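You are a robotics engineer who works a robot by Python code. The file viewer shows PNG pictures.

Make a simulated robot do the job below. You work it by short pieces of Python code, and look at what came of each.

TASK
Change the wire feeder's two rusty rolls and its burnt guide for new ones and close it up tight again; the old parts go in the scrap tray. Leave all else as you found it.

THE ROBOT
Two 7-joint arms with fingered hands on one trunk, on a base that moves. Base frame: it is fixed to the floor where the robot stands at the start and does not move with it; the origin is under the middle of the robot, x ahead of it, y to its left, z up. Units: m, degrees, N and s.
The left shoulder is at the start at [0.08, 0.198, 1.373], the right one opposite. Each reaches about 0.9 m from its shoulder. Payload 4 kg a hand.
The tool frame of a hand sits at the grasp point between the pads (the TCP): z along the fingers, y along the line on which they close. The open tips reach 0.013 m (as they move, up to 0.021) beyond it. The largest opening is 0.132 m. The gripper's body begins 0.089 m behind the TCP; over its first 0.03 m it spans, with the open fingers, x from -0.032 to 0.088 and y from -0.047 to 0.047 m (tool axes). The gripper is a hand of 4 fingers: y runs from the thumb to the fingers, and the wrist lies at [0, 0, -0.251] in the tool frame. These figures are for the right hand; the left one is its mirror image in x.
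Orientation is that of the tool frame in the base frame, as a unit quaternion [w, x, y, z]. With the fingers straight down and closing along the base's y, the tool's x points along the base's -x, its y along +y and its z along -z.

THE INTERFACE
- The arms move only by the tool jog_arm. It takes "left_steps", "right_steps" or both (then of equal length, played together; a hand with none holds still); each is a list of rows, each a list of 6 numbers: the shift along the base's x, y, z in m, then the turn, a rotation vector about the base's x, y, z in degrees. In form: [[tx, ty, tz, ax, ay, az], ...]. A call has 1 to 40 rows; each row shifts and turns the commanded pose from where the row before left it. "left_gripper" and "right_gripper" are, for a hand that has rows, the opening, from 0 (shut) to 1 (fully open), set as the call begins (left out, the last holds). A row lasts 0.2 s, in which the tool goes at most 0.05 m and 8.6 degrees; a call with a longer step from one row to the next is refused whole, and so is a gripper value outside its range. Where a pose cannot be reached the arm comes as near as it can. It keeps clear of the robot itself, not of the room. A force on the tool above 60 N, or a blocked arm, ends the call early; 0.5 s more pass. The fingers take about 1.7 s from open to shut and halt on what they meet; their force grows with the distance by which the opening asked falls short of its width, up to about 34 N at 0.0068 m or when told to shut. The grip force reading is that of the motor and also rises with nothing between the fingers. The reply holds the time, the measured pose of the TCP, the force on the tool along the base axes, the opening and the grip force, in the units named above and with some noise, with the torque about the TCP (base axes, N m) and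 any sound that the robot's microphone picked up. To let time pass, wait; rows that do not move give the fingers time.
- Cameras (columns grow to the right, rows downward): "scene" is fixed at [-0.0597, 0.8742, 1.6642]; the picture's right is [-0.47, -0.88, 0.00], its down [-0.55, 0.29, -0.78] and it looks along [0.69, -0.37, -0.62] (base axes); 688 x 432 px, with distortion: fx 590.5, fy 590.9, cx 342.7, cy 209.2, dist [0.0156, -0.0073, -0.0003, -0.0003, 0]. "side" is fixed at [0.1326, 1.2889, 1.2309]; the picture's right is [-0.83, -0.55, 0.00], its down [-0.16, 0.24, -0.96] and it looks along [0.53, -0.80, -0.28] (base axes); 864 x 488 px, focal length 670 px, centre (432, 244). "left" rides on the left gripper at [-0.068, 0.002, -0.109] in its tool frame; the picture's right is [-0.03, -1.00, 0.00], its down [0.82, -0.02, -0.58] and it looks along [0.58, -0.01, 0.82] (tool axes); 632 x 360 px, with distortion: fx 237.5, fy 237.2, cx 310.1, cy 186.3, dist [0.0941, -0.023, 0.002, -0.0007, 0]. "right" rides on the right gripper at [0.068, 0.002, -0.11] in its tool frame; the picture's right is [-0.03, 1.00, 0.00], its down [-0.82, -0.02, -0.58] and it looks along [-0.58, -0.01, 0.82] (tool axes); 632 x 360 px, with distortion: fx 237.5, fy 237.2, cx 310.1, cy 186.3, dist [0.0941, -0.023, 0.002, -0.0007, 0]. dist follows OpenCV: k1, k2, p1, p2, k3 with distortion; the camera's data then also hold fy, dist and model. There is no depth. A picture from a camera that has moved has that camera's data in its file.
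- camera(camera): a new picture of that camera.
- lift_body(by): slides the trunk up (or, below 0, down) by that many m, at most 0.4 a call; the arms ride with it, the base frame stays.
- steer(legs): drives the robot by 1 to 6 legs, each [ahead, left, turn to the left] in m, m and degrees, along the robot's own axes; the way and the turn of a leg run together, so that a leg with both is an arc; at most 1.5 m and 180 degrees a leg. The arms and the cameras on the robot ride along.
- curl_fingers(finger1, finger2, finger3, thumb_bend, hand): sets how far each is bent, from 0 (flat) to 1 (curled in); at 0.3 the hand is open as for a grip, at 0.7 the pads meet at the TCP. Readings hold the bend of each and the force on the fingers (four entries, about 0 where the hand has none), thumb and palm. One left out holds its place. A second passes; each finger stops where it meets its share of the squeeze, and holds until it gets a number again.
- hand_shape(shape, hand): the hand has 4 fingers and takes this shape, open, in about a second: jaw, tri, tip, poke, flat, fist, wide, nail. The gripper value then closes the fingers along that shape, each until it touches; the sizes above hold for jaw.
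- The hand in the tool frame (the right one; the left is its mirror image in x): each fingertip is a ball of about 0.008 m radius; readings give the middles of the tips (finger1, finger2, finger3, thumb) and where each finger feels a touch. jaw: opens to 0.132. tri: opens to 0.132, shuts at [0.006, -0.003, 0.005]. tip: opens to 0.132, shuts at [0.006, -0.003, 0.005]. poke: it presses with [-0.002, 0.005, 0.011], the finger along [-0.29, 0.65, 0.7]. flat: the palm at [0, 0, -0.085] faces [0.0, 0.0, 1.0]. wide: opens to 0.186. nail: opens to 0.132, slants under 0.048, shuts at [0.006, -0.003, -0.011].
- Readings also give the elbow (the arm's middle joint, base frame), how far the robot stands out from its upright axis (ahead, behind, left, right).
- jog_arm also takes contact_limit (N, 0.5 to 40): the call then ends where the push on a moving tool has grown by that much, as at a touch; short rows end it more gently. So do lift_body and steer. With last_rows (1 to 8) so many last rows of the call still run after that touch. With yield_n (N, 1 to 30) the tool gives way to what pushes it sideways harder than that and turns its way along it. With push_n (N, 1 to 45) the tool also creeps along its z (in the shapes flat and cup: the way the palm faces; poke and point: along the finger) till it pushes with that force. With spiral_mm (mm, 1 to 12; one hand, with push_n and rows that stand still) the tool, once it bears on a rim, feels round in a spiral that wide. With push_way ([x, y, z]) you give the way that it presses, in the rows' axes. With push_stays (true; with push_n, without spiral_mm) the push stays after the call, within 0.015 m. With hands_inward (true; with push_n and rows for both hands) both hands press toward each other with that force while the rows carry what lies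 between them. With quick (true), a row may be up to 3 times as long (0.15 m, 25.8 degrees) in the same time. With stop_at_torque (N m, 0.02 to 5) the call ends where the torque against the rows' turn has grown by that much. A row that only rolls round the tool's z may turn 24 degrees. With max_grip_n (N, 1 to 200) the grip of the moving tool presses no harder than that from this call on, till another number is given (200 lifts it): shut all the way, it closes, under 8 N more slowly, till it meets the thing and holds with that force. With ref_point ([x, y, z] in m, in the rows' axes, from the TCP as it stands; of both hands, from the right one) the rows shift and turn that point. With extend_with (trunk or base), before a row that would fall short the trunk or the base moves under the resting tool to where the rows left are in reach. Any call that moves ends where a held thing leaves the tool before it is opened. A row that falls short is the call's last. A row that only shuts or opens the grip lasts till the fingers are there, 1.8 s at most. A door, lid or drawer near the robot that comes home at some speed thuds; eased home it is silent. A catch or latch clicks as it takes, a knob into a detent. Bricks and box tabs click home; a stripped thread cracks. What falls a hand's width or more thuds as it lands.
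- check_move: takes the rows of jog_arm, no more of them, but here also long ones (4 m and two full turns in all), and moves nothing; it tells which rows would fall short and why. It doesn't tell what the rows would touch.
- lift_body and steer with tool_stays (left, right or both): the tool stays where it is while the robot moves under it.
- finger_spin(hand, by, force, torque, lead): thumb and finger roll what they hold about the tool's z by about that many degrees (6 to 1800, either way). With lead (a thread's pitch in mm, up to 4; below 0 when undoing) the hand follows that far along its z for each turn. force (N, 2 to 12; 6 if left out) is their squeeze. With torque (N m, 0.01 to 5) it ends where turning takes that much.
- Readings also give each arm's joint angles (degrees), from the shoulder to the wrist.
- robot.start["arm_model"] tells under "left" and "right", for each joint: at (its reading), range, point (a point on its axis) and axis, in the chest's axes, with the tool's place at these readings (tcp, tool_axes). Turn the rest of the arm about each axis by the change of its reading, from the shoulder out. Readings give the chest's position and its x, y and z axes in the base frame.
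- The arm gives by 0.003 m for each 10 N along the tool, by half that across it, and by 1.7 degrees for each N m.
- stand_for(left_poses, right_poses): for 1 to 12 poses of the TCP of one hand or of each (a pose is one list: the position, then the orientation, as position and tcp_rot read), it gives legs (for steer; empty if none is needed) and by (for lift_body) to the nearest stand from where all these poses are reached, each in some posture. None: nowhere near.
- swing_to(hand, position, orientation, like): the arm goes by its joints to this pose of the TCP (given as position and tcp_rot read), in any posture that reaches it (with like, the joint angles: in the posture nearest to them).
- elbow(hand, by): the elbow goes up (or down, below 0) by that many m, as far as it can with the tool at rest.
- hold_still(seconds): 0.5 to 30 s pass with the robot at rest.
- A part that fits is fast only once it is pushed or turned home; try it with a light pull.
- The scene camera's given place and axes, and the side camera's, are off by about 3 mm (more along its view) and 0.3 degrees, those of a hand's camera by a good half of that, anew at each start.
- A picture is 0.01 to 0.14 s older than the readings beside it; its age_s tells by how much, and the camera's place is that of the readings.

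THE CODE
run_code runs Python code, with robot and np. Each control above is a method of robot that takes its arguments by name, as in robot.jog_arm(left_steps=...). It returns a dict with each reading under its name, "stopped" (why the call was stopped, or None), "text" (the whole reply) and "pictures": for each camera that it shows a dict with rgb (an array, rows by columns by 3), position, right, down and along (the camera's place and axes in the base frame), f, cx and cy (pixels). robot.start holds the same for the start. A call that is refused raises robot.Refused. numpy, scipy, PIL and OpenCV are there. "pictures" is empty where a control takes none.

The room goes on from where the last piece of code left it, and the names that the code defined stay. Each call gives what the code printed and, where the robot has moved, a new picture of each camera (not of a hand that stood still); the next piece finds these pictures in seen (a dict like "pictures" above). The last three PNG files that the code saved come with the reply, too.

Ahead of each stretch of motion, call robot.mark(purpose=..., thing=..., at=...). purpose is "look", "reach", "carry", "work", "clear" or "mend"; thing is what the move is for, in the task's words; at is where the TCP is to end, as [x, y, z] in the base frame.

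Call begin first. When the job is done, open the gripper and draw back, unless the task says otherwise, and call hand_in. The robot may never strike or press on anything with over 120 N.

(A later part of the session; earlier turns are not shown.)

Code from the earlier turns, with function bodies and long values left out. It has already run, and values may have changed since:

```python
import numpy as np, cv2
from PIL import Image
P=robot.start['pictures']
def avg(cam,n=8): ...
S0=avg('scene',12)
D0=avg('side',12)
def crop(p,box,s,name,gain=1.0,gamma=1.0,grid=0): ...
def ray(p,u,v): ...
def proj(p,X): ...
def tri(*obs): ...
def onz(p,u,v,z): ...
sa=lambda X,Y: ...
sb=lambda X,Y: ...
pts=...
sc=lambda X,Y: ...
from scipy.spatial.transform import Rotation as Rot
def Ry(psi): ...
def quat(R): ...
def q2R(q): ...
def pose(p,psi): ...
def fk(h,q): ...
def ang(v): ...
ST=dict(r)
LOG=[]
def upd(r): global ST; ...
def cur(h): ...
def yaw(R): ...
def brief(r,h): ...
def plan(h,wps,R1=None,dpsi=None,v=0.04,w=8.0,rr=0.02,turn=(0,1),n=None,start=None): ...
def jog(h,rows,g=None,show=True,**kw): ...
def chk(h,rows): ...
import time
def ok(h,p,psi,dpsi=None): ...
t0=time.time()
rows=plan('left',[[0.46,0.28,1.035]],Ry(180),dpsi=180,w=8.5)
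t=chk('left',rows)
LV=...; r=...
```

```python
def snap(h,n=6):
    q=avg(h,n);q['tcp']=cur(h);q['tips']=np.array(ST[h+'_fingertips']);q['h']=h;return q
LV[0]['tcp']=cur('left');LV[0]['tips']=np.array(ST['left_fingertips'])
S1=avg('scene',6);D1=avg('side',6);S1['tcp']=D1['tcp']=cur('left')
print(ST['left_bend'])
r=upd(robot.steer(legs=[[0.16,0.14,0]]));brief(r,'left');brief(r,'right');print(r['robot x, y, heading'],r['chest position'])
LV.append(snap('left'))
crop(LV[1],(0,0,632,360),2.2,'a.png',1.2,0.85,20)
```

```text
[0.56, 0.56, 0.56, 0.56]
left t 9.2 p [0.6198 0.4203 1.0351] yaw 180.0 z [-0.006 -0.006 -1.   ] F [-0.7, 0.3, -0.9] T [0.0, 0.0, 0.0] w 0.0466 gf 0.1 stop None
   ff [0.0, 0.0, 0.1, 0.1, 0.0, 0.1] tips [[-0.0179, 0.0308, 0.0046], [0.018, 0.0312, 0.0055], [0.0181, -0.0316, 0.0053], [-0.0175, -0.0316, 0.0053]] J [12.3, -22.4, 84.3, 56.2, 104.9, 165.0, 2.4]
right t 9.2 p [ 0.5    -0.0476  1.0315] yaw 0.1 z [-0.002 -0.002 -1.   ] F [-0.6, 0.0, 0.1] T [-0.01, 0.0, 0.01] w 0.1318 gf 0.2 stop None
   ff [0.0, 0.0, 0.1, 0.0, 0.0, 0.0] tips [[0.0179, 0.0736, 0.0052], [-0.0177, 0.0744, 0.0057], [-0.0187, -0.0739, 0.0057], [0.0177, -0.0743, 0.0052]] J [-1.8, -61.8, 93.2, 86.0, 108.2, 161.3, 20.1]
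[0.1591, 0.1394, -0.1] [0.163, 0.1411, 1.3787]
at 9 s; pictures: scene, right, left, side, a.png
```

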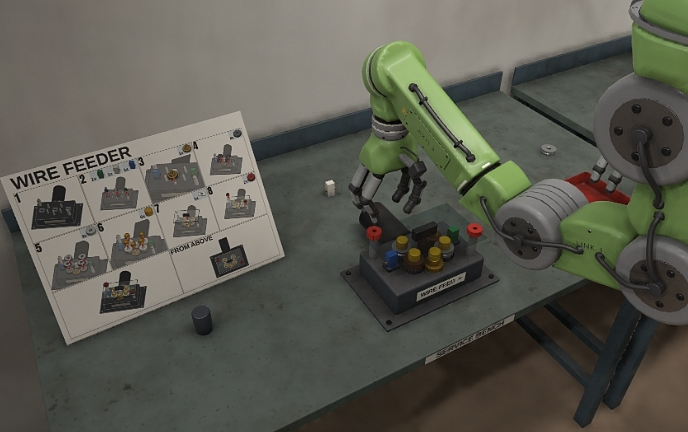

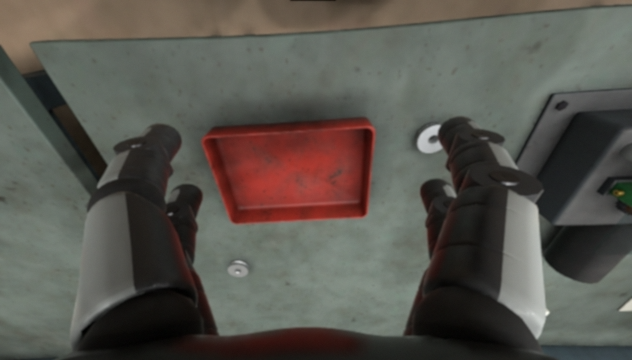

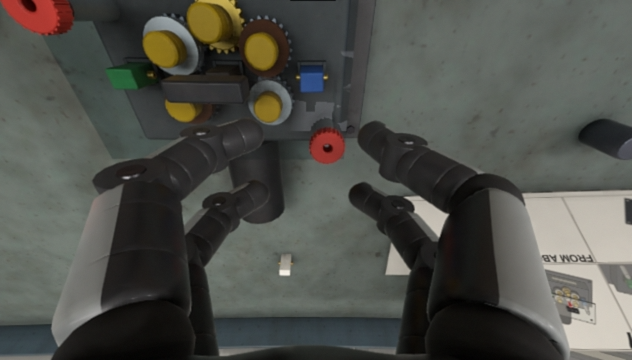

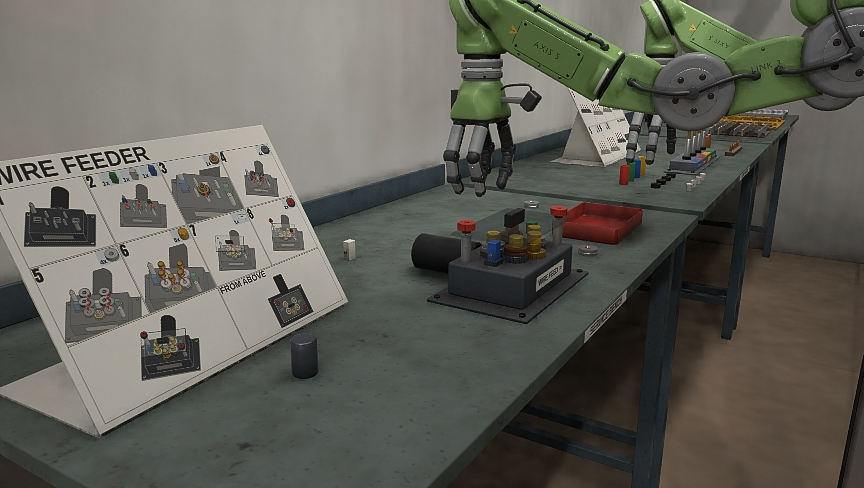

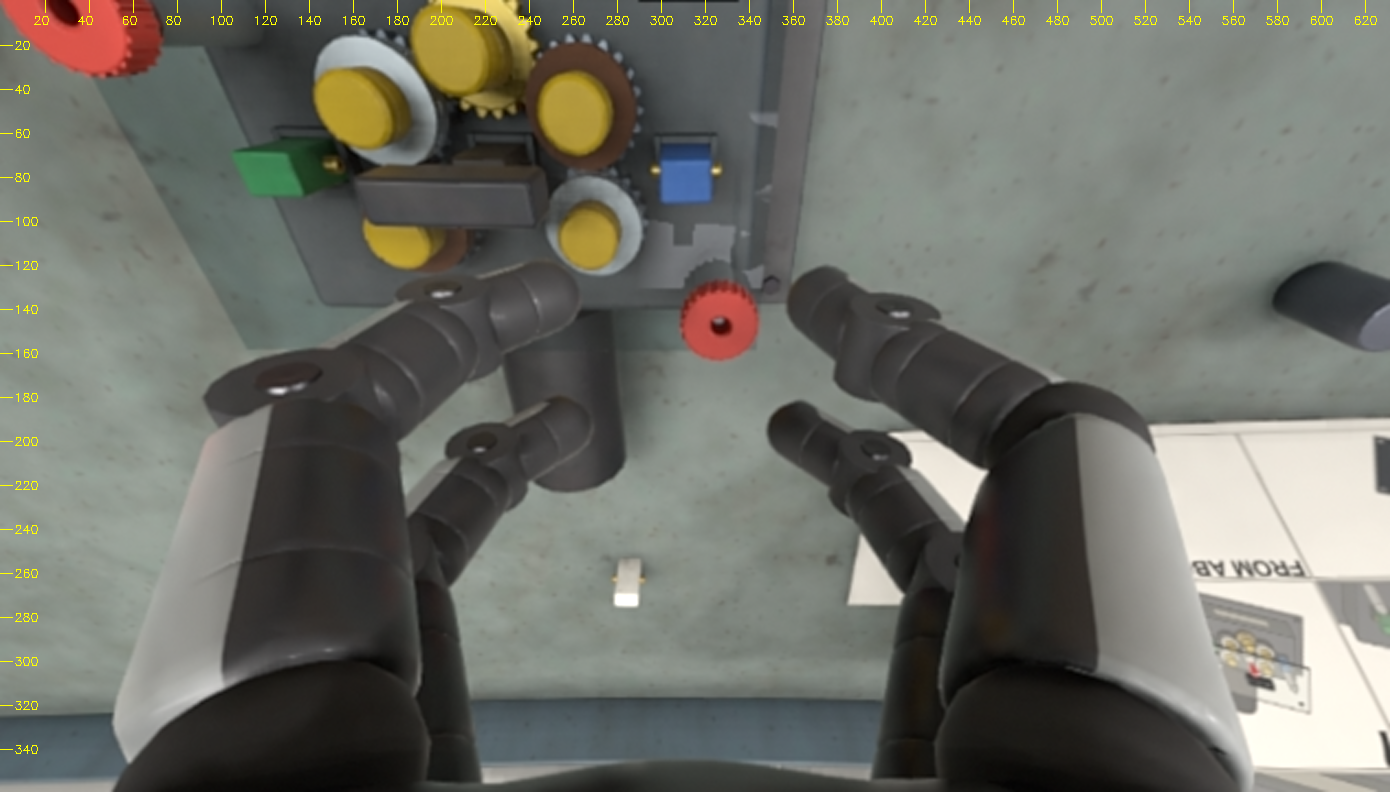

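```python
def avg(cam,n=8):
    ps=[robot.camera(camera=cam)['pictures'][cam] for i in range(n)]
    q=dict(ps[-1]); q['rgbf']=np.mean([p['rgb'].astype(np.float32) for p in ps],0); q['rgb']=np.clip(q['rgbf']+.5,0,255).astype(np.uint8)
    for k in ('position','right','down','along'): q[k]=np.mean([p[k] for p in ps],0)
    q['sd']=(np.std([p['position'] for p in ps],0),np.std([p['along'] for p in ps],0));q['cam']=cam
    return q
LV[1]=snap('left',10);RV=[snap('right',10)];print(LV[1]['sd'],LV[1]['position'],LV[1]['tcp'][0])
S2=avg('scene',6);D2=avg('side',6);S2['tcp']=D2['tcp']=cur('left')
crop(LV[1],(100,0,370,180),5.3,'a.png',1.2,0.85,10)
crop(LV[0],(255,120,480,335),6,'b.png',1.2,0.85,10)
crop(LV[1],(220,110,400,285),7,'c.png',1.4,0.75,10)
```

```text
(array([0., 0., 0.]), array([0., 0., 0.])) [0.5528 0.4186 1.1435] [0.6198 0.4203 1.0351]
at 9 s; pictures: a.png, b.png, c.png
```

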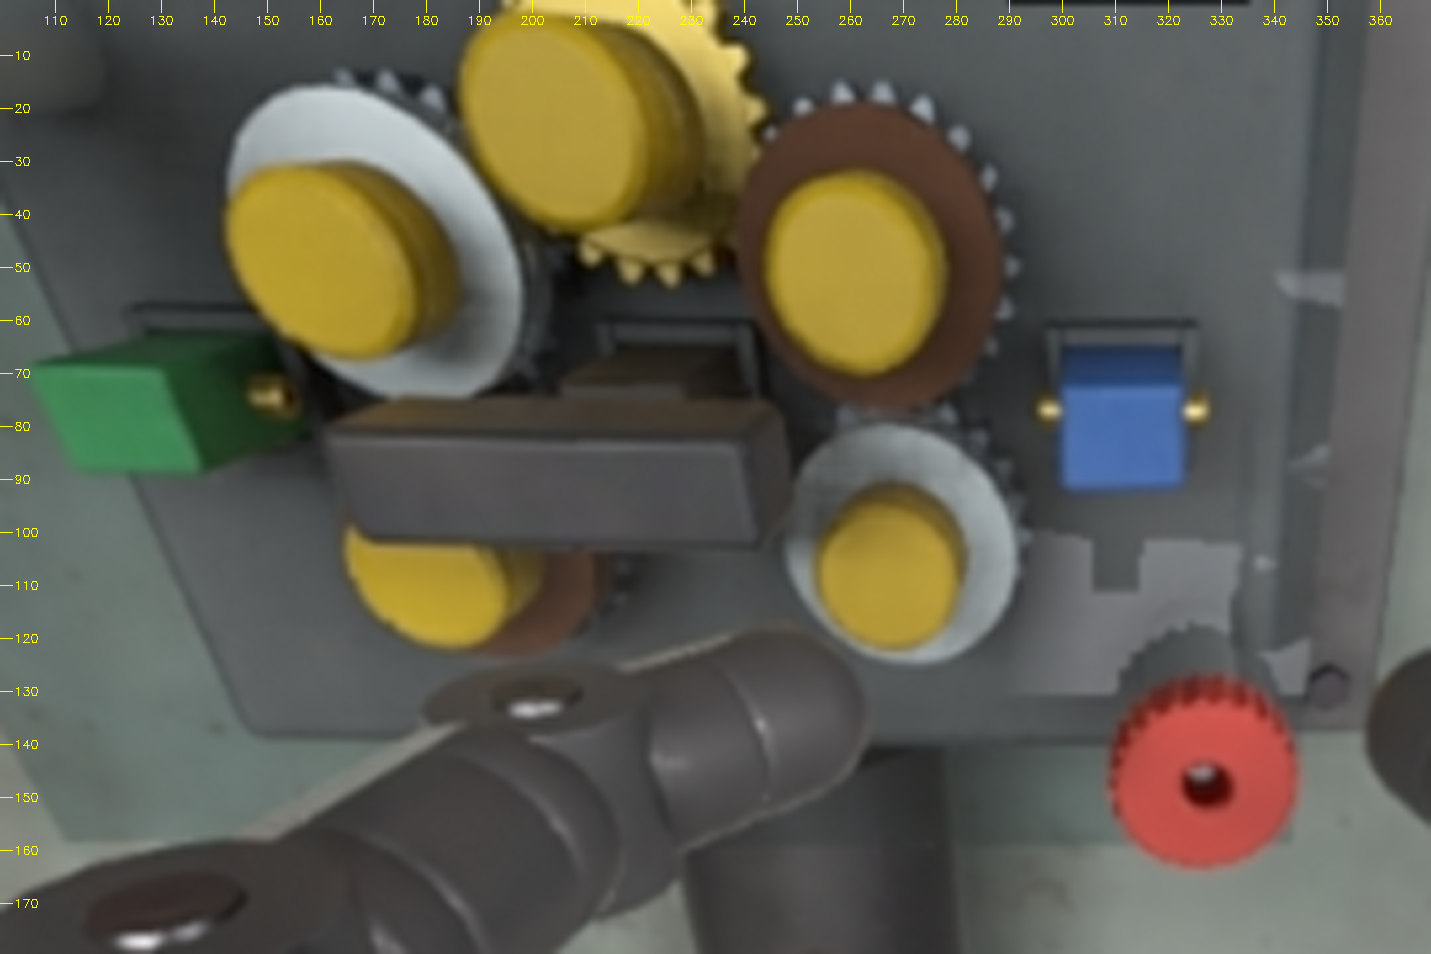

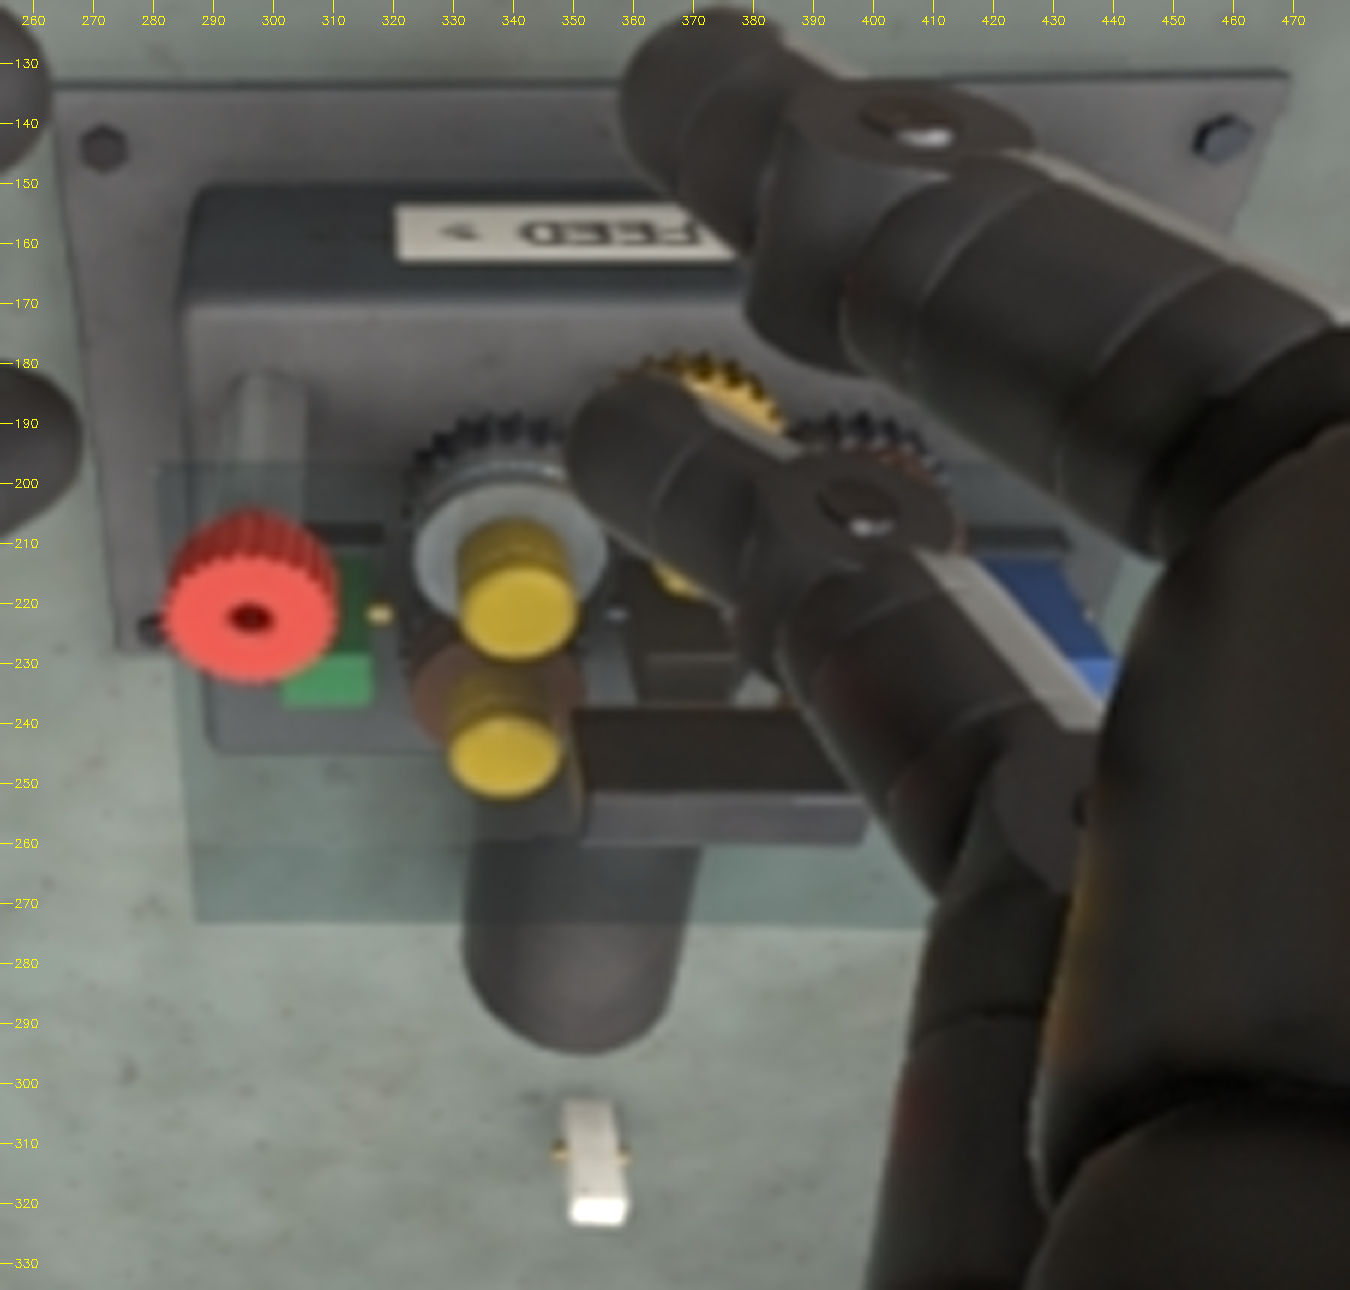

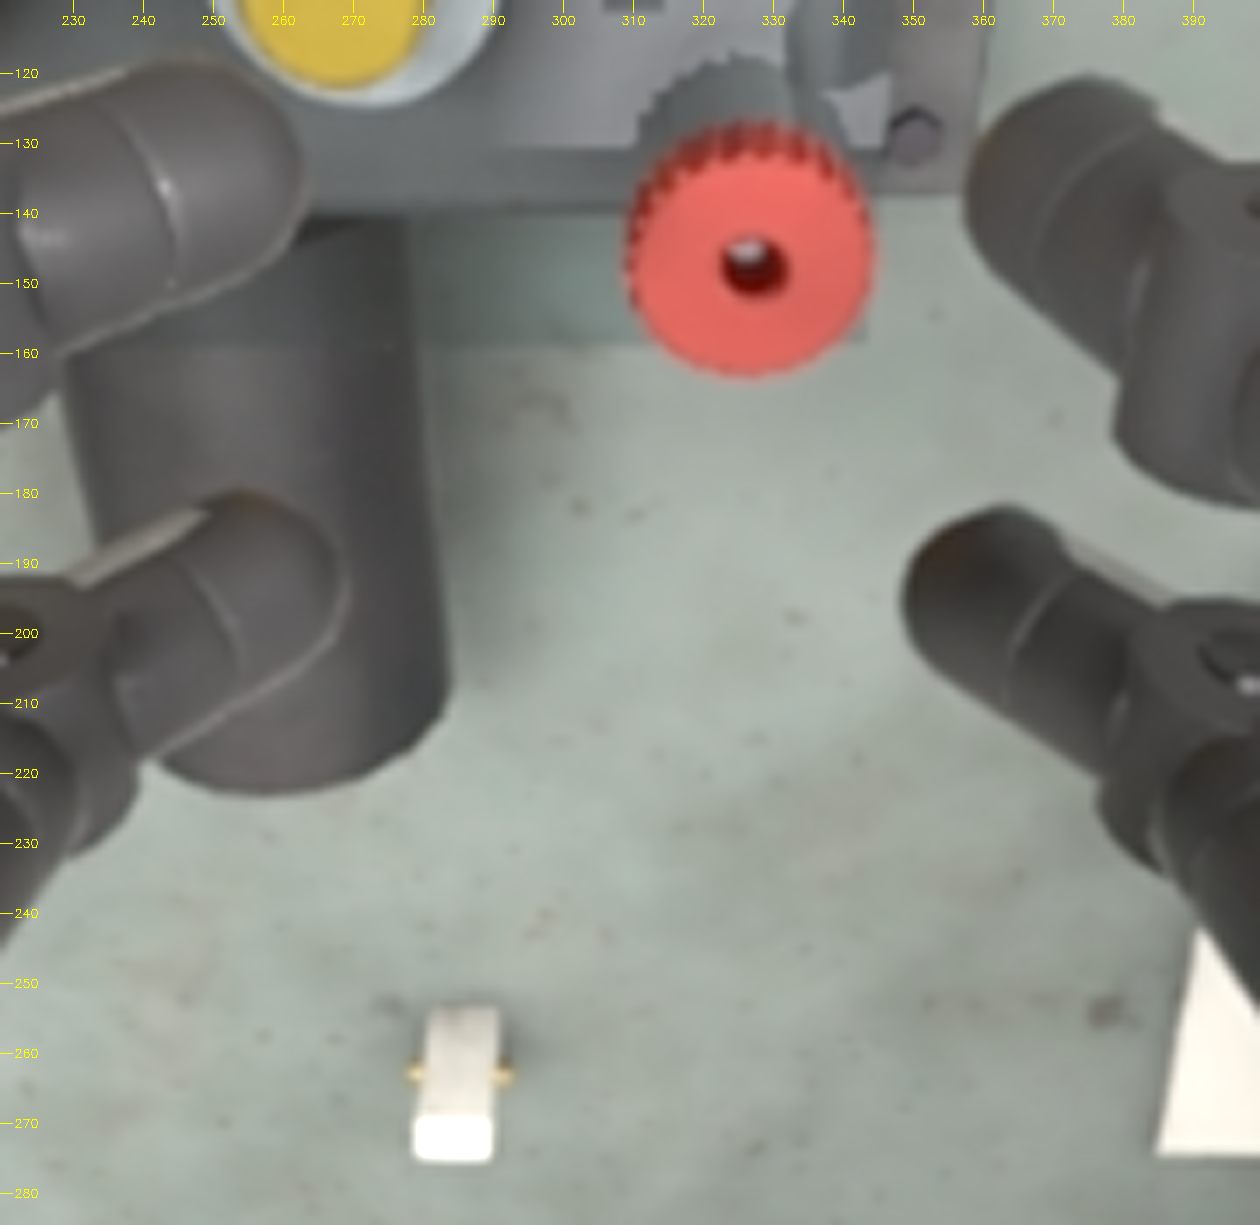

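```python
from scipy.optimize import least_squares
S0['cam']='scene';D0['cam']='side';LV[0]['cam']='left'
for q in (S1,S2):q['cam']='scene'
for q in (D1,D2):q['cam']='side'
OBS=[]  # view,name,u,v,sigma
def ob(view,box,s,d,sig=0.4):
    for k,(X,Y) in d.items(): OBS.append((view,k,box[0]+X/s,box[1]+Y/s,sig))
ob(S0,(350,195),9,{k:v[0] for k,v in pts.items() if k in('nutL','nutR','capBL','capFL','capM','capFR','blue','green','boltFR')},0.3)
ob(D0,(430,190),8,{k:v[1] for k,v in pts.items() if k in('nutL','nutR','capBL','capFL','capM','capFR','blue','green','boltFR')},0.3)
ob(S0,(350,195),9,dict(coverFR=(1235,384),coverBR=(870,70),hLF=(594,343),hRF=(787,268),hLB=(557,316),hRB=(752,236)),0.7)
ob(D0,(430,190),8,dict(coverFR=(1130,220),coverBR=(620,143),coverBL=(160,355),hLF=(640,208),hRF=(758,155),hLB=(594,199),boltFL=(738,995),boltBL=(57,845)),0.7)
ob(S0,(500,130),9,dict(roll1=(272,1027),roll2=(439,164)),0.3);ob(D0,(430,190),8,dict(roll1=(1265,460),roll2=(812,97)),0.3)
ob(S0,(310,170),20,dict(guide=(398,252)),0.3);ob(D0,(330,230),20,dict(guide=(385,220)),0.3)
ob(LV[1],(100,0),5.3,dict(capFR=(320,262),capM=(553,120),capFL=(853,278),capBL=(888,575),blue=(1123,436),green=(118,419),nutL=(1207,785),boltBL=(1328,686)),0.5)
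ob(LV[1],(100,0),5.3,dict(capBR=(428,570),hRF=(326,437),hLF=(738,438),hLB=(758,547),hRB=(363,541),coverBR=(65,843),coverBL=(1292,843)),1.0)
ob(LV[1],(220,110),7,dict(guide=(453,1138)),0.4)
ob(LV[0],(255,120),6,dict(nutR=(250,617),capFR=(520,613),capBR=(505,757),green=(327,680),boltFR=(103,147),boltFL=(1222,135),coverFR=(160,463),coverBR=(195,922),guide=(599,1210)),0.4)
ob(LV[0],(255,120),6,dict(hRF=(585,793),hRB=(583,845),hLB=(862,843)),1.0)
ob(LV[0],(0,0),2.2,dict(roll2=(107,626)),0.7)
CAL={c:np.zeros(6) for c in('scene','side','left','right')};VE={}
def corr(p,c=None,ve=None):
    c=CAL[p['cam']] if c is None else c
    ve=VE.get(id(p),np.zeros(6)) if ve is None else ve
    M=np.stack([p['right'],p['down'],p['along']],1);U,_,Vt=np.linalg.svd(M);M=U@Vt
    M2=Rot.from_rotvec(ve[3:]).as_matrix()@M@Rot.from_rotvec(c[3:]).as_matrix()
    q={k:p[k] for k in('f','cx','cy','fy','dist','cam','rgb','rgbf') if k in p}
    q.update(position=np.array(p['position'])+M@c[:3]+ve[:3],right=M2[:,0],down=M2[:,1],along=M2[:,2]);return q
KNOWN=[] # view,X(base),u,v,sigma
PT={}
def ba(verbose=True):
    names=sorted({o[1] for o in OBS});names=[n for n in names if sum(o[1]==n for o in OBS)>1]
    O=[o for o in OBS if o[1] in names]
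    views={id(o[0]):o[0] for o in O+KNOWN};hv=[i for i,v in views.items() if v['cam'] in('left','right')]
    cams=list(CAL);x0=np.r_[np.concatenate([CAL[c] for c in cams]),np.zeros(6*len(hv)),np.concatenate([tri(*[(corr(o[0]),o[2],o[3]) for o in O if o[1]==n])[0] for n in names])]
    sg=np.r_[[.003,.003,.005,.005,.005,.005]*2,[.002,.002,.003,.0035,.0035,.0035]*2,[.0003,.0003,.0003,.001,.001,.001]*len(hv)]
    n0=len(sg)
    def f(x,sep=False):
        C={c:x[6*i:6*i+6] for i,c in enumerate(cams)};V={k:x[24+6*i:30+6*i] for i,k in enumerate(hv)};X=dict(zip(names,x[n0:].reshape(-1,3)))
        res=[];lab=[]
        for i,v in views.items():
            q=corr(v,C[v['cam']],V.get(i,np.zeros(6)))
            oo=[(X[o[1]],)+o[2:]+(o[1],) for o in O if o[0] is v]+[o[1:]+('known',) for o in KNOWN if o[0] is v]
            e=proj(q,np.array([o[0] for o in oo]))-np.array([o[1:3] for o in oo])
            res.append((e/np.array([o[3] for o in oo])[:,None]).ravel());lab+=[(v['cam'],o[4],ee) for o,ee in zip(oo,e)]
        if sep: return C,V,X,lab
        return np.r_[np.concatenate(res),x[:n0]/sg]
    s=least_squares(f,x0,x_scale=1e-3,loss='soft_l1',f_scale=2.0)
    C,V,X,lab=f(s.x,True);CAL.update(C);VE.update(V);PT.update(X)
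    cov=np.linalg.inv(s.jac.T@s.jac);sd=np.sqrt(np.diag(cov))[n0:].reshape(-1,3)
    if verbose:
        for c in C: print(c,C[c][:3]*1e3,np.degrees(C[c][3:]))
        for n,d in zip(names,sd): print(n,X[n],(d*1e3).round(1))
    print('rms px',np.sqrt(np.mean([l[2]**2 for l in lab])),[(l[0],l[1],l[2].round(1)) for l in lab if np.abs(l[2]).max()>1.2])
ba()
def circ(c,r,n=48,ax=None):
    t=np.linspace(0,2*np.pi,n+1);a,b=(np.array([1.,0,0]),np.array([0,1.,0])) if ax is None else ax
    return np.array(c)+r*(np.outer(np.cos(t),a)+np.outer(np.sin(t),b))
def ball(q,c,r):
    d=np.array(c)-q['position'];L=np.linalg.norm(d);d/=L;a=np.cross(d,[1,0.3,0.1]);a/=np.linalg.norm(a);b=np.cross(d,a)
    return circ(np.array(c)-d*r*r/L,r*np.sqrt(1-r*r/L/L),48,(a,b))
def show(view,box,s,name,curves=(),gain=1.2,gamma=0.85,grid=10,raw=False):
    crop(view,box,s,name,gain,gamma,grid);a=np.array(Image.open(name));q=view if raw else corr(view)
    for i,c in enumerate(curves):
        uv=(proj(q,c)-box[:2])*s-0.5
        cv2.polylines(a,[np.round(uv*16).astype(np.int32)],False,(0,255,255),1,cv2.LINE_AA,4)
    Image.fromarray(a).save(name)
def tipsw(v): return v['tcp'][0]+v['tips']@v['tcp'][1].T
q=corr(LV[1]);show(LV[1],(220,110,400,225),8,'a.png',[ball(q,c,0.008) for c in tipsw(LV[1])]+[circ(PT['nutL'],0.014)],1.4,0.75)
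show(LV[1],(100,0,370,180),5.3,'b.png',[circ(PT[k],0.011) for k in PT if k.startswith('cap')]+[circ(PT[k]-[0,0,.017],0.018) for k in PT if k.startswith('cap')])
```

```text
scene [ 1.2927 -0.703  -1.8671] [ 0.3542  0.0355 -0.0658]
side [-1.2445 -0.6931 -2.2336] [-0.0166  0.193   0.0549]
left [-0.0378 -0.4856  1.4805] [ 0.0191 -0.18    0.2732]
right [-0. -0.  0.] [ 0. -0.  0.]
blue [0.5932 0.4201 0.9459] [2.2 2.  2.4]
boltBL [0.6643 0.4697 0.8583] [2.4 2.2 2.8]
boltFL [0.519  0.4663 0.8584] [2.2 2.2 2.6]
boltFR [0.5252 0.2302 0.858 ] [2.3 2.2 2.7]
capBL [0.6128 0.3849 0.9482] [2.2 2.  2.5]
capBR [0.6149 0.3164 0.9478] [2.3 2.1 2.6]
capFL [0.5745 0.3838 0.9477] [2.2 2.  2.4]
capFR [0.5756 0.3157 0.948 ] [2.2 2.1 2.5]
capM [0.5595 0.3489 0.9474] [2.2 2.  2.5]
coverBL [0.6541 0.4496 0.9543] [2.4 2.1 2.7]
coverBR [0.6569 0.2533 0.9568] [2.4 2.2 2.7]
coverFR [0.5363 0.2514 0.9552] [2.4 2.1 2.7]
green [0.5962 0.2803 0.9456] [2.2 2.1 2.5]
guide [0.9166 0.38   0.8848] [3.1 2.4 3. ]
hLB [0.6007 0.3743 0.9772] [2.2 2.1 2.6]
hLF [0.5888 0.3733 0.9765] [2.3 2.1 2.6]
hRB [0.6017 0.3261 0.9783] [2.3 2.1 2.7]
hRF [0.59   0.3253 0.9771] [2.2 2.1 2.6]
nutL [0.6348 0.4331 0.9724] [2.2 2.  2.4]
nutR [0.5545 0.2669 0.972 ] [2.2 2.1 2.5]
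roll1 [0.5586 0.1021 0.8615] [2.7 3.  3.1]
roll2 [ 0.8176 -0.1954  0.8606] [4.3 5.1 4.1]
rms px 0.2516055735005619 [('side', 'hLF', array([ 1.4, -0.1]))]
at 9 s; pictures: a.png, b.png
```

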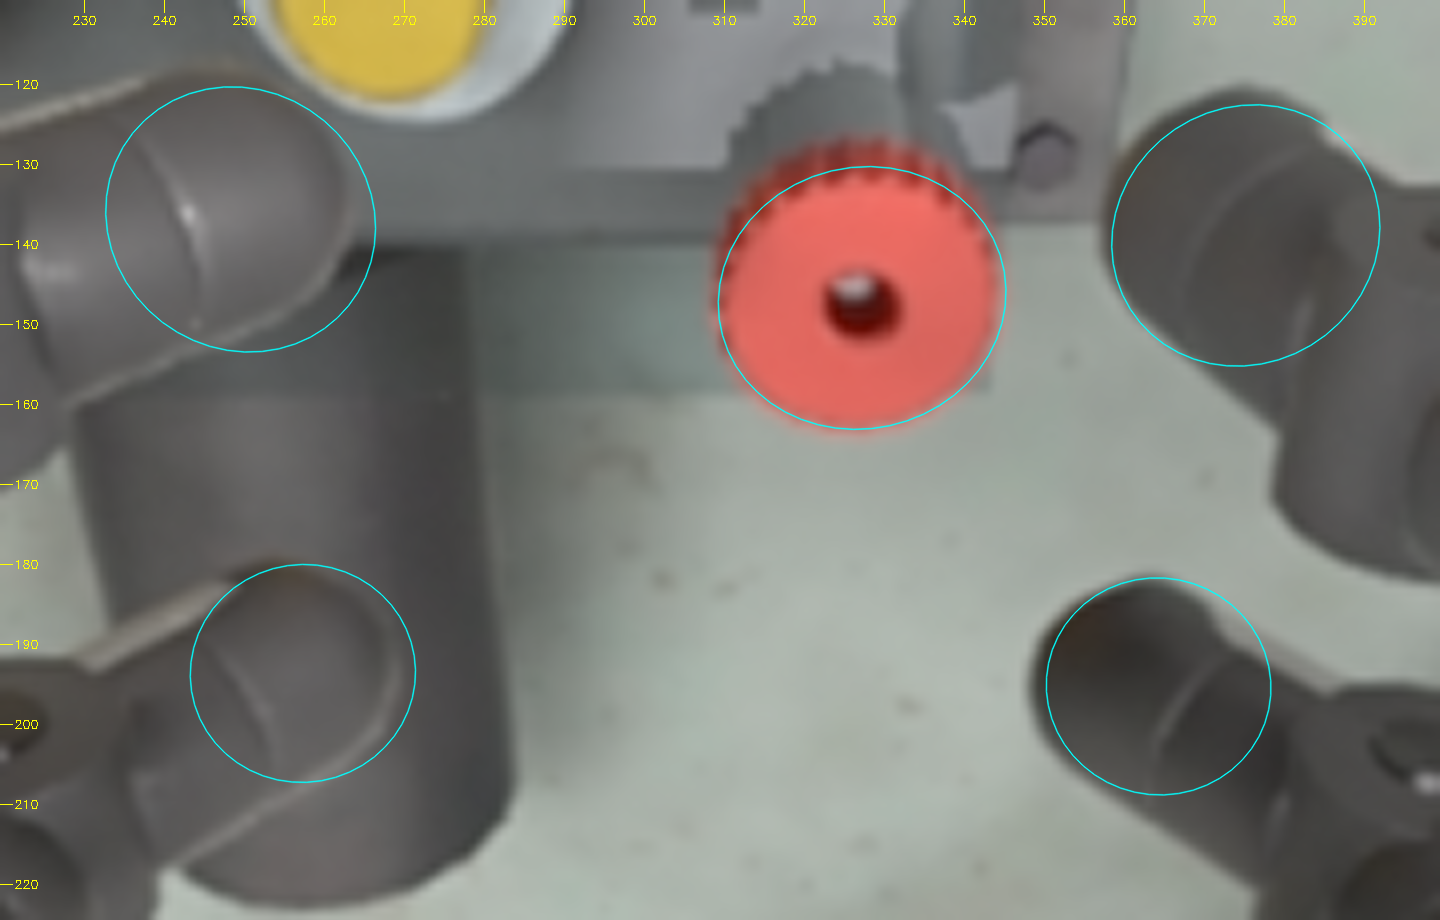

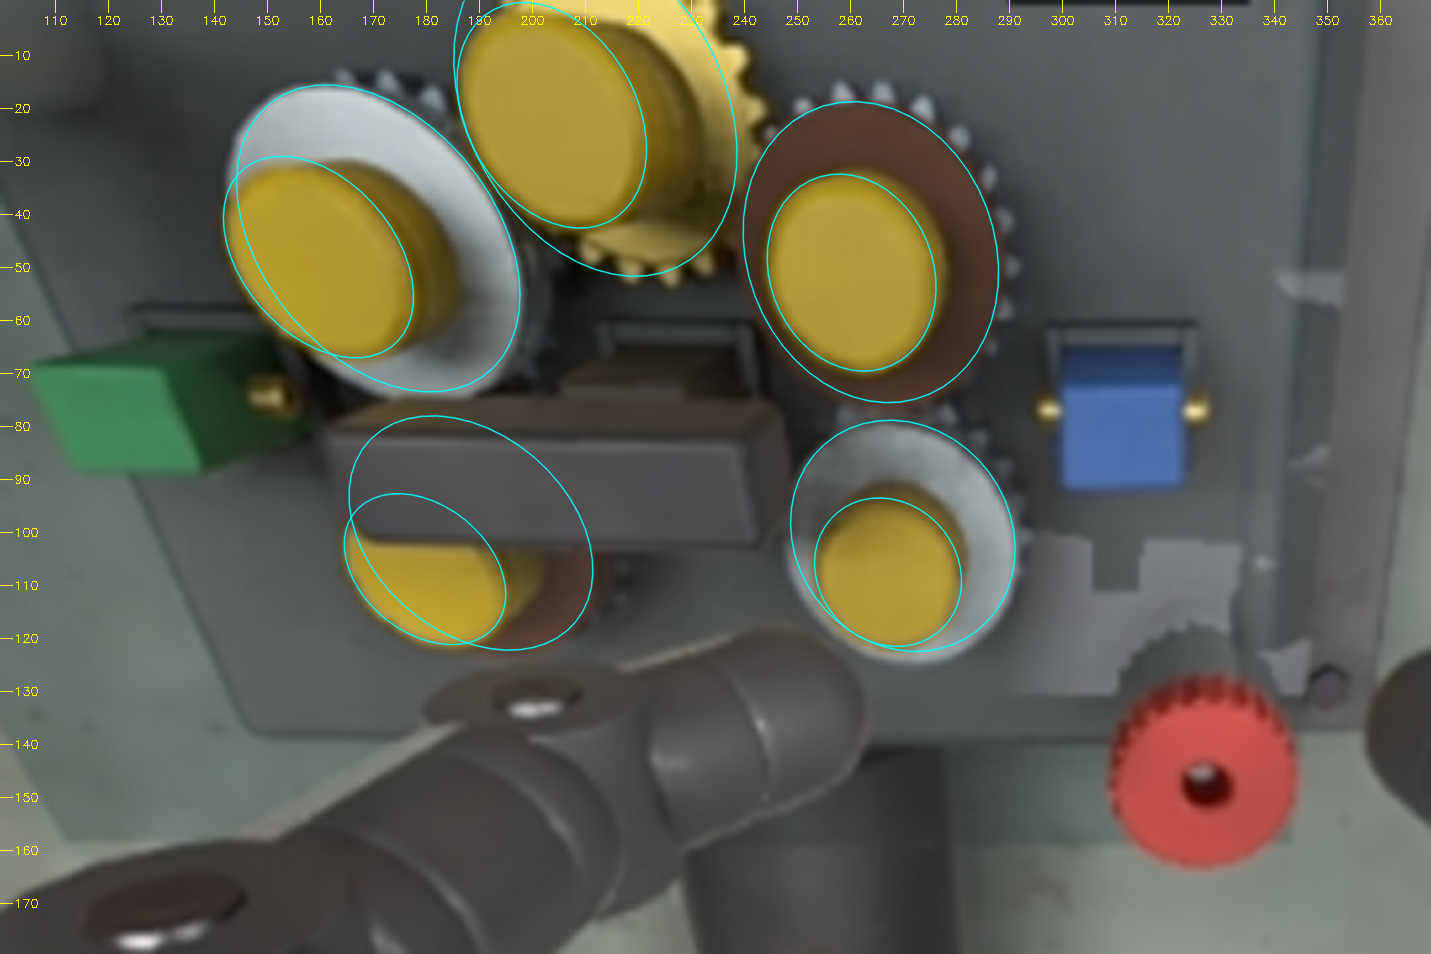

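```python
def nomtips(w): 
    y=w/2+0.008;return np.array([[-.018,y,.005],[.018,y,.005],[.018,-y,.005],[-.018,-y,.005]])
# nominal mount (camera in tool frame) from all readings so far
def camM(p):
    M=np.stack([p['right'],p['down'],p['along']],1);U,_,Vt=np.linalg.svd(M);return U@Vt
MOUNT={}
for h,vs in(('left',[(P['left'],(np.array(robot.start['left_position']),q2R(robot.start['left_tcp_rot'])))]+[(v,v['tcp']) for v in LV]),('right',[(P['right'],(np.array(robot.start['right_position']),q2R(robot.start['right_tcp_rot'])))]+[(v,v['tcp']) for v in RV])):
    ts=[R.T@(v['position']-p) for v,(p,R) in vs];Rs=[Rot.from_matrix(R.T@camM(v)) for v,(p,R) in vs]
    print(h,np.array(ts),[r_.as_euler('xyz',degrees=True).round(2) for r_ in Rs])
    MOUNT[h]=(np.mean(ts,0),Rot.concatenate(Rs).mean().as_matrix())
print(LV[1]['right'],LV[1]['down'],LV[1]['along'])
def tw(v,tips): return v['tcp'][0]+tips@v['tcp'][1].T
for nm,v,box in(('a.png',D2,(435,155,525,205)),('b.png',D1,(580,150,660,200)),('c.png',S2,(340,180,430,235))):
    q=corr(v);show(v,box,15,nm,[ball(q,c,0.008) for c in tw(v,nomtips(0.0466))],1.4,0.75,5)
```

```text
left [[-0.0674  0.0023 -0.1082]
 [-0.0698  0.001  -0.1091]
 [-0.0676  0.0023 -0.108 ]] [array([-35.36,  -0.08, -91.37]), array([-35.22,   0.11, -91.38]), array([-35.36,   0.08, -91.27])]
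right [[ 0.0671  0.0028 -0.1096]
 [ 0.0681  0.0018 -0.1087]] [array([-35.28,  -0.02,  91.66]), array([-35.22,   0.07,  91.63])]
[-0.0222  0.9997 -0.0044] [0.8187 0.0207 0.5737] [ 0.5737  0.0091 -0.819 ]
at 9 s; pictures: a.png, b.png, c.png
```

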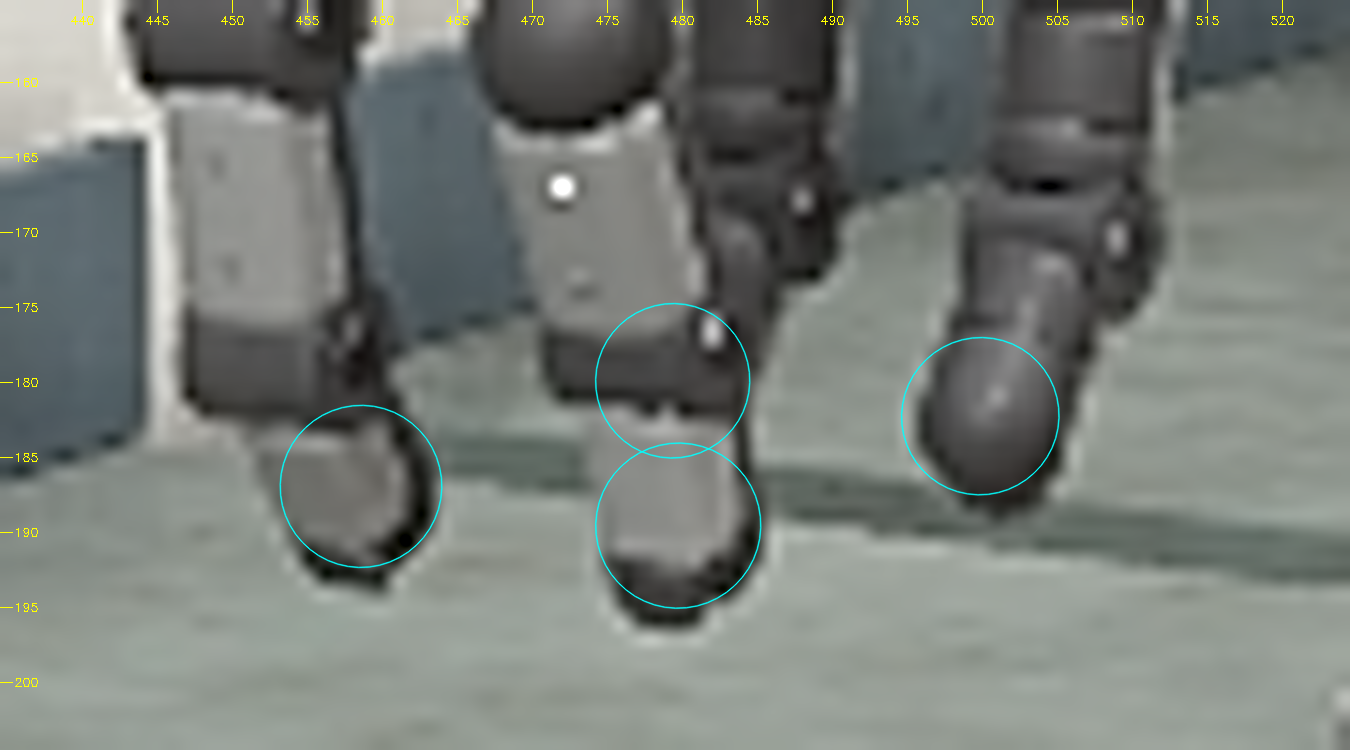

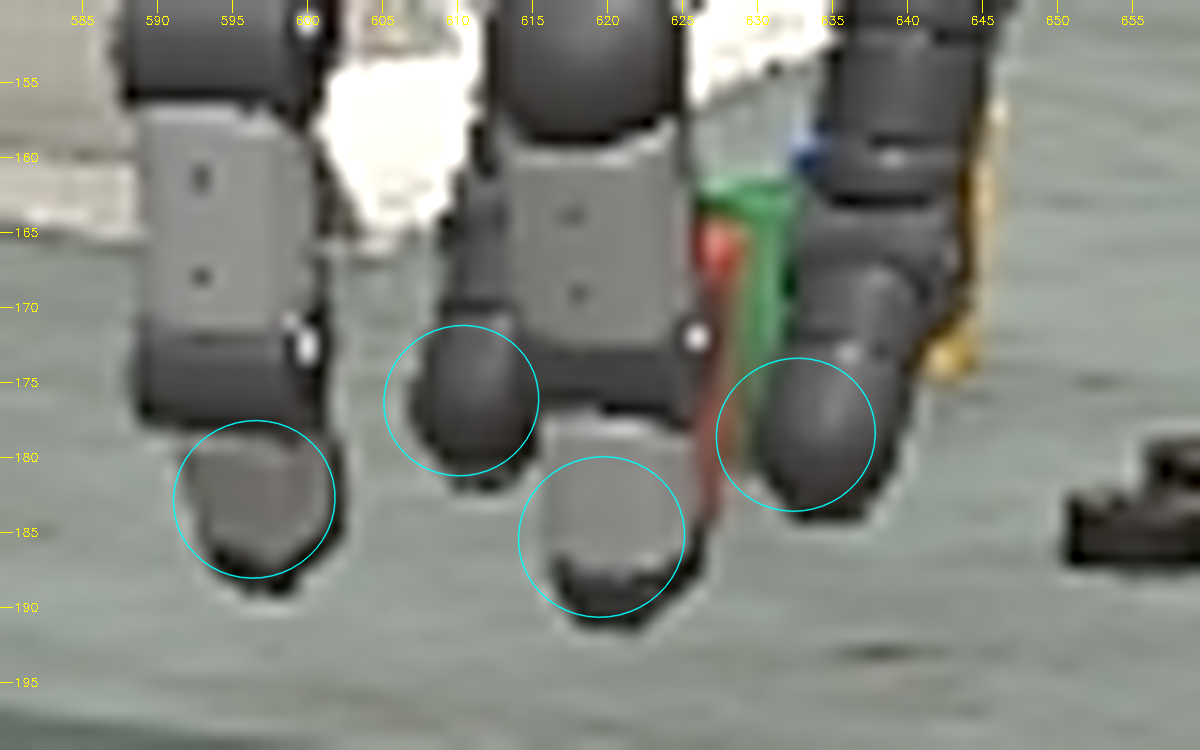

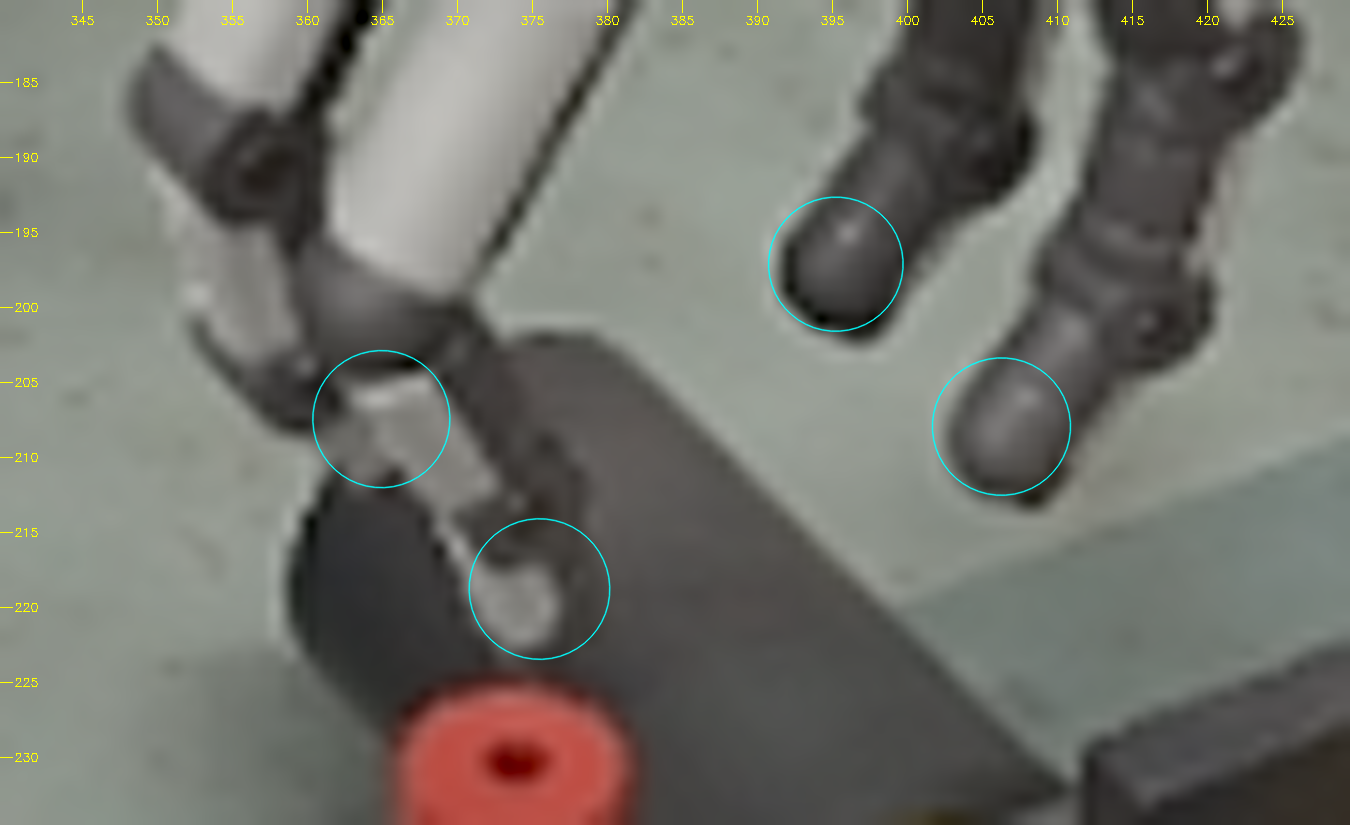

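```python
for i in range(3):
    r=robot.camera(camera='left');p=r['pictures']['left']
    if i==0: print(r['text'][:900])
    if 'left_position' in r:
        R=q2R(r['left_tcp_rot']);print(r['left_position'],r['left_tcp_rot'],p['position'],R.T@(p['position']-r['left_position']),p['rgb'].astype(float).mean())
a=robot.camera(camera='left')['pictures']['left']['rgb'].astype(float);b=robot.camera(camera='left')['pictures']['left']['rgb'].astype(float);print(np.abs(a-b).mean())
print([ (l['time'],l['left_position'],l['left_tcp_rot']) for l in LOG])
```

```text
taken
11.473175984528833
[(6.9, [0.4594, 0.2784, 1.0352], [0.002, 1.0, 0.0, -0.002]), (9.2, [0.6198, 0.4203, 1.0351], [0.003, 1.0, 0.0, -0.003])]
at 9 s; pictures: none, as the robot has not moved
```

```python
MOUNT['left']=(np.array([-0.0677,0.0022,-0.1086]),Rot.from_euler('xyz',[-35.31,0.0,-91.34],degrees=True).as_matrix())
MOUNT['right']=(np.array([0.0677,0.0022,-0.1093]),Rot.from_euler('xyz',[-35.26,0.02,91.64],degrees=True).as_matrix())
def toolof(v):
    t,Rm=MOUNT[v['cam']];R=camM(v)@Rm.T;p=v['position']-R@t
    ve=VE.get(id(v),np.zeros(6))
    return p+ve[:3],Rot.from_rotvec(ve[3:]).as_matrix()@R
def toolview(v):
    t,Rm=MOUNT[v['cam']];q={k:v[k] for k in('f','cx','cy','fy','dist','cam','rgb','rgbf') if k in v}
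    q.update(position=t,right=Rm[:,0],down=Rm[:,1],along=Rm[:,2],toolframe=True);return q
TL=toolview(LV[1])
q=corr(LV[1]);drawn=proj(q,tipsw(LV[1]))
off=np.array([[-24,-23],[-16,-4],[-18,-4],[-11,-19]])/8
KNOWN.clear()
for X,uv in zip(nomtips(0.0466),drawn+off): KNOWN.append((TL,X,uv[0],uv[1],0.8))
p_,R_=toolof(LV[1]);W2=p_+nomtips(0.0466)@R_.T
p_,R_=toolof(LV[0]);W1=p_+nomtips(0.0466)@R_.T
def kn(view,box,s,W,uvs,sig):
    uv=proj(corr(view),W)
    for X,Y in uvs:
        u=np.array([box[0]+X/s,box[1]+Y/s]);i=np.argmin(np.linalg.norm(uv-u,axis=1));KNOWN.append((view,W[i],u[0],u[1],sig))
kn(D2,(435,155),15,W2,[(358,505),(682,548),(995,432)],0.5)
kn(D1,(580,150),15,W1,[(265,515),(620,550),(482,412),(828,442)],0.5)
kn(S2,(340,180),15,W2,[(846,277),(1013,438)],0.5)
def ba(verbose=True):
    names=sorted({o[1] for o in OBS});names=[n for n in names if sum(o[1]==n for o in OBS)>1]
    O=[o for o in OBS if o[1] in names]
    views={id(o[0]):o[0] for o in O+KNOWN};hv=[i for i,v in views.items() if v['cam'] in('left','right') and 'toolframe' not in v]
    cams=list(CAL);x0=np.r_[np.concatenate([CAL[c] for c in cams]),np.zeros(6*len(hv)),np.concatenate([tri(*[(corr(o[0]),o[2],o[3]) for o in O if o[1]==n])[0] for n in names])]
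    sg=np.r_[[.003,.003,.005,.005,.005,.005]*2,[.002,.002,.003,.0035,.0035,.0035]*2,[.0004,.0004,.0004,.001,.001,.001]*len(hv)]
    n0=len(sg)
    def f(x,sep=False):
        C={c:x[6*i:6*i+6] for i,c in enumerate(cams)};V={k:x[24+6*i:30+6*i] for i,k in enumerate(hv)};X=dict(zip(names,x[n0:].reshape(-1,3)))
        res=[];lab=[]
        for i,v in views.items():
            q=corr(v,C[v['cam']],V.get(i,np.zeros(6)))
            oo=[(X[o[1]],)+o[2:]+(o[1],) for o in O if o[0] is v]+[o[1:]+('known',) for o in KNOWN if o[0] is v]
            e=proj(q,np.array([o[0] for o in oo]))-np.array([o[1:3] for o in oo])
            res.append((e/np.array([o[3] for o in oo])[:,None]).ravel());lab+=[(v['cam'],o[4],ee) for o,ee in zip(oo,e)]
        if sep: return C,V,X,lab
        return np.r_[np.concatenate(res),x[:n0]/sg]
    s=least_squares(f,x0,x_scale=1e-3,loss='soft_l1',f_scale=2.0)
    C,V,X,lab=f(s.x,True);CAL.update(C);VE.update(V);PT.update(X)
    cov=np.linalg.inv(s.jac.T@s.jac);sd=np.sqrt(np.diag(cov))[n0:].reshape(-1,3)
    if verbose:
        for c in C: print(c,C[c][:3]*1e3,np.degrees(C[c][3:]))
        for n,d in zip(names,sd): print(n,X[n],(d*1e3).round(1))
    print('rms px',np.sqrt(np.mean([l[2]**2 for l in lab])),[(l[0],l[1],l[2].round(1)) for l in lab if np.abs(l[2]).max()>1.0])
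ba()
def onplane(q,u,v,n,d):
    o,r=ray(q,u,v);n=np.array(n,float);return o+r*(d-o@n)/(r@n)
q=corr(TL)
for nm,(u,v),xs in(('near L dip',(201.5,131),-.0275),('near L pip',(131,170.5),-.029),('near R dip',(406.5,139.5),-.0275),('far L dip',(218.5,201),.0085),('far R dip',(398,204.5),.0085)):
    print(nm,onplane(q,u,v,[1,0,0],xs))
TL0=toolview(P['left']|{'cam':'left'});crop(TL0,(20,100,260,360),5,'a.png',1.6,0.7,10);crop(TL,(40,100,280,360),5,'b.png',1.6,0.7,10)
crop(D2,(430,80,560,205),10,'c.png',1.3,0.8,10)
```

```text
scene [ 1.1611 -1.0222 -1.4515] [ 0.3679 -0.0041 -0.106 ]
side [-0.2609 -2.0206 -2.3955] [-0.0343  0.111   0.0361]
left [ 0.9954 -0.1062  1.4836] [-0.0248 -0.1825  0.2   ]
right [-0.  0.  0.] [ 0. -0. -0.]
blue [0.5933 0.421  0.9472] [0.5 0.5 0.6]
boltBL [0.6643 0.4704 0.8596] [0.9 0.8 1.3]
boltFL [0.5192 0.4668 0.8597] [0.8 1.  1. ]
boltFR [0.5256 0.2314 0.8594] [0.7 0.8 0.8]
capBL [0.6129 0.3859 0.9495] [0.5 0.6 0.7]
capBR [0.6151 0.3175 0.9488] [0.9 0.6 1. ]
capFL [0.5747 0.3848 0.949 ] [0.5 0.5 0.6]
capFR [0.5759 0.3168 0.9491] [0.5 0.5 0.6]
capM [0.5597 0.35   0.9486] [0.5 0.6 0.6]
coverBL [0.654  0.4505 0.9555] [1.  0.9 1.2]
coverBR [0.6571 0.2546 0.9579] [0.9 0.8 0.9]
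coverFR [0.5365 0.2526 0.9565] [1.  0.7 1.2]
green [0.5964 0.2815 0.9468] [0.5 0.6 0.6]
guide [0.9165 0.3812 0.8861] [1.5 1.  1.2]
hLB [0.6008 0.3753 0.9783] [0.7 0.7 0.9]
hLF [0.5889 0.3745 0.9778] [0.8 0.8 1.2]
hRB [0.6019 0.3272 0.9793] [0.8 0.8 1.2]
hRF [0.5902 0.3264 0.9782] [0.7 0.8 0.9]
nutL [0.6347 0.4341 0.9736] [0.6 0.5 0.6]
nutR [0.5548 0.2681 0.9733] [0.6 0.6 0.6]
roll1 [0.5591 0.1034 0.8629] [1.2 2.  1.3]
roll2 [ 0.8185 -0.1939  0.8617] [2.9 4.1 2.3]
rms px 0.28593896270105046 [('side', 'hLF', array([ 1.4, -0.1]))]
near L dip [-0.0275  0.0446 -0.0139]
near L pip [-0.029   0.0514 -0.0473]
near R dip [-0.0275 -0.0377 -0.0184]
far L dip [ 0.0085  0.045  -0.0146]
far R dip [ 0.0085 -0.0438 -0.0153]
at 9 s; pictures: a.png, b.png, c.png
```

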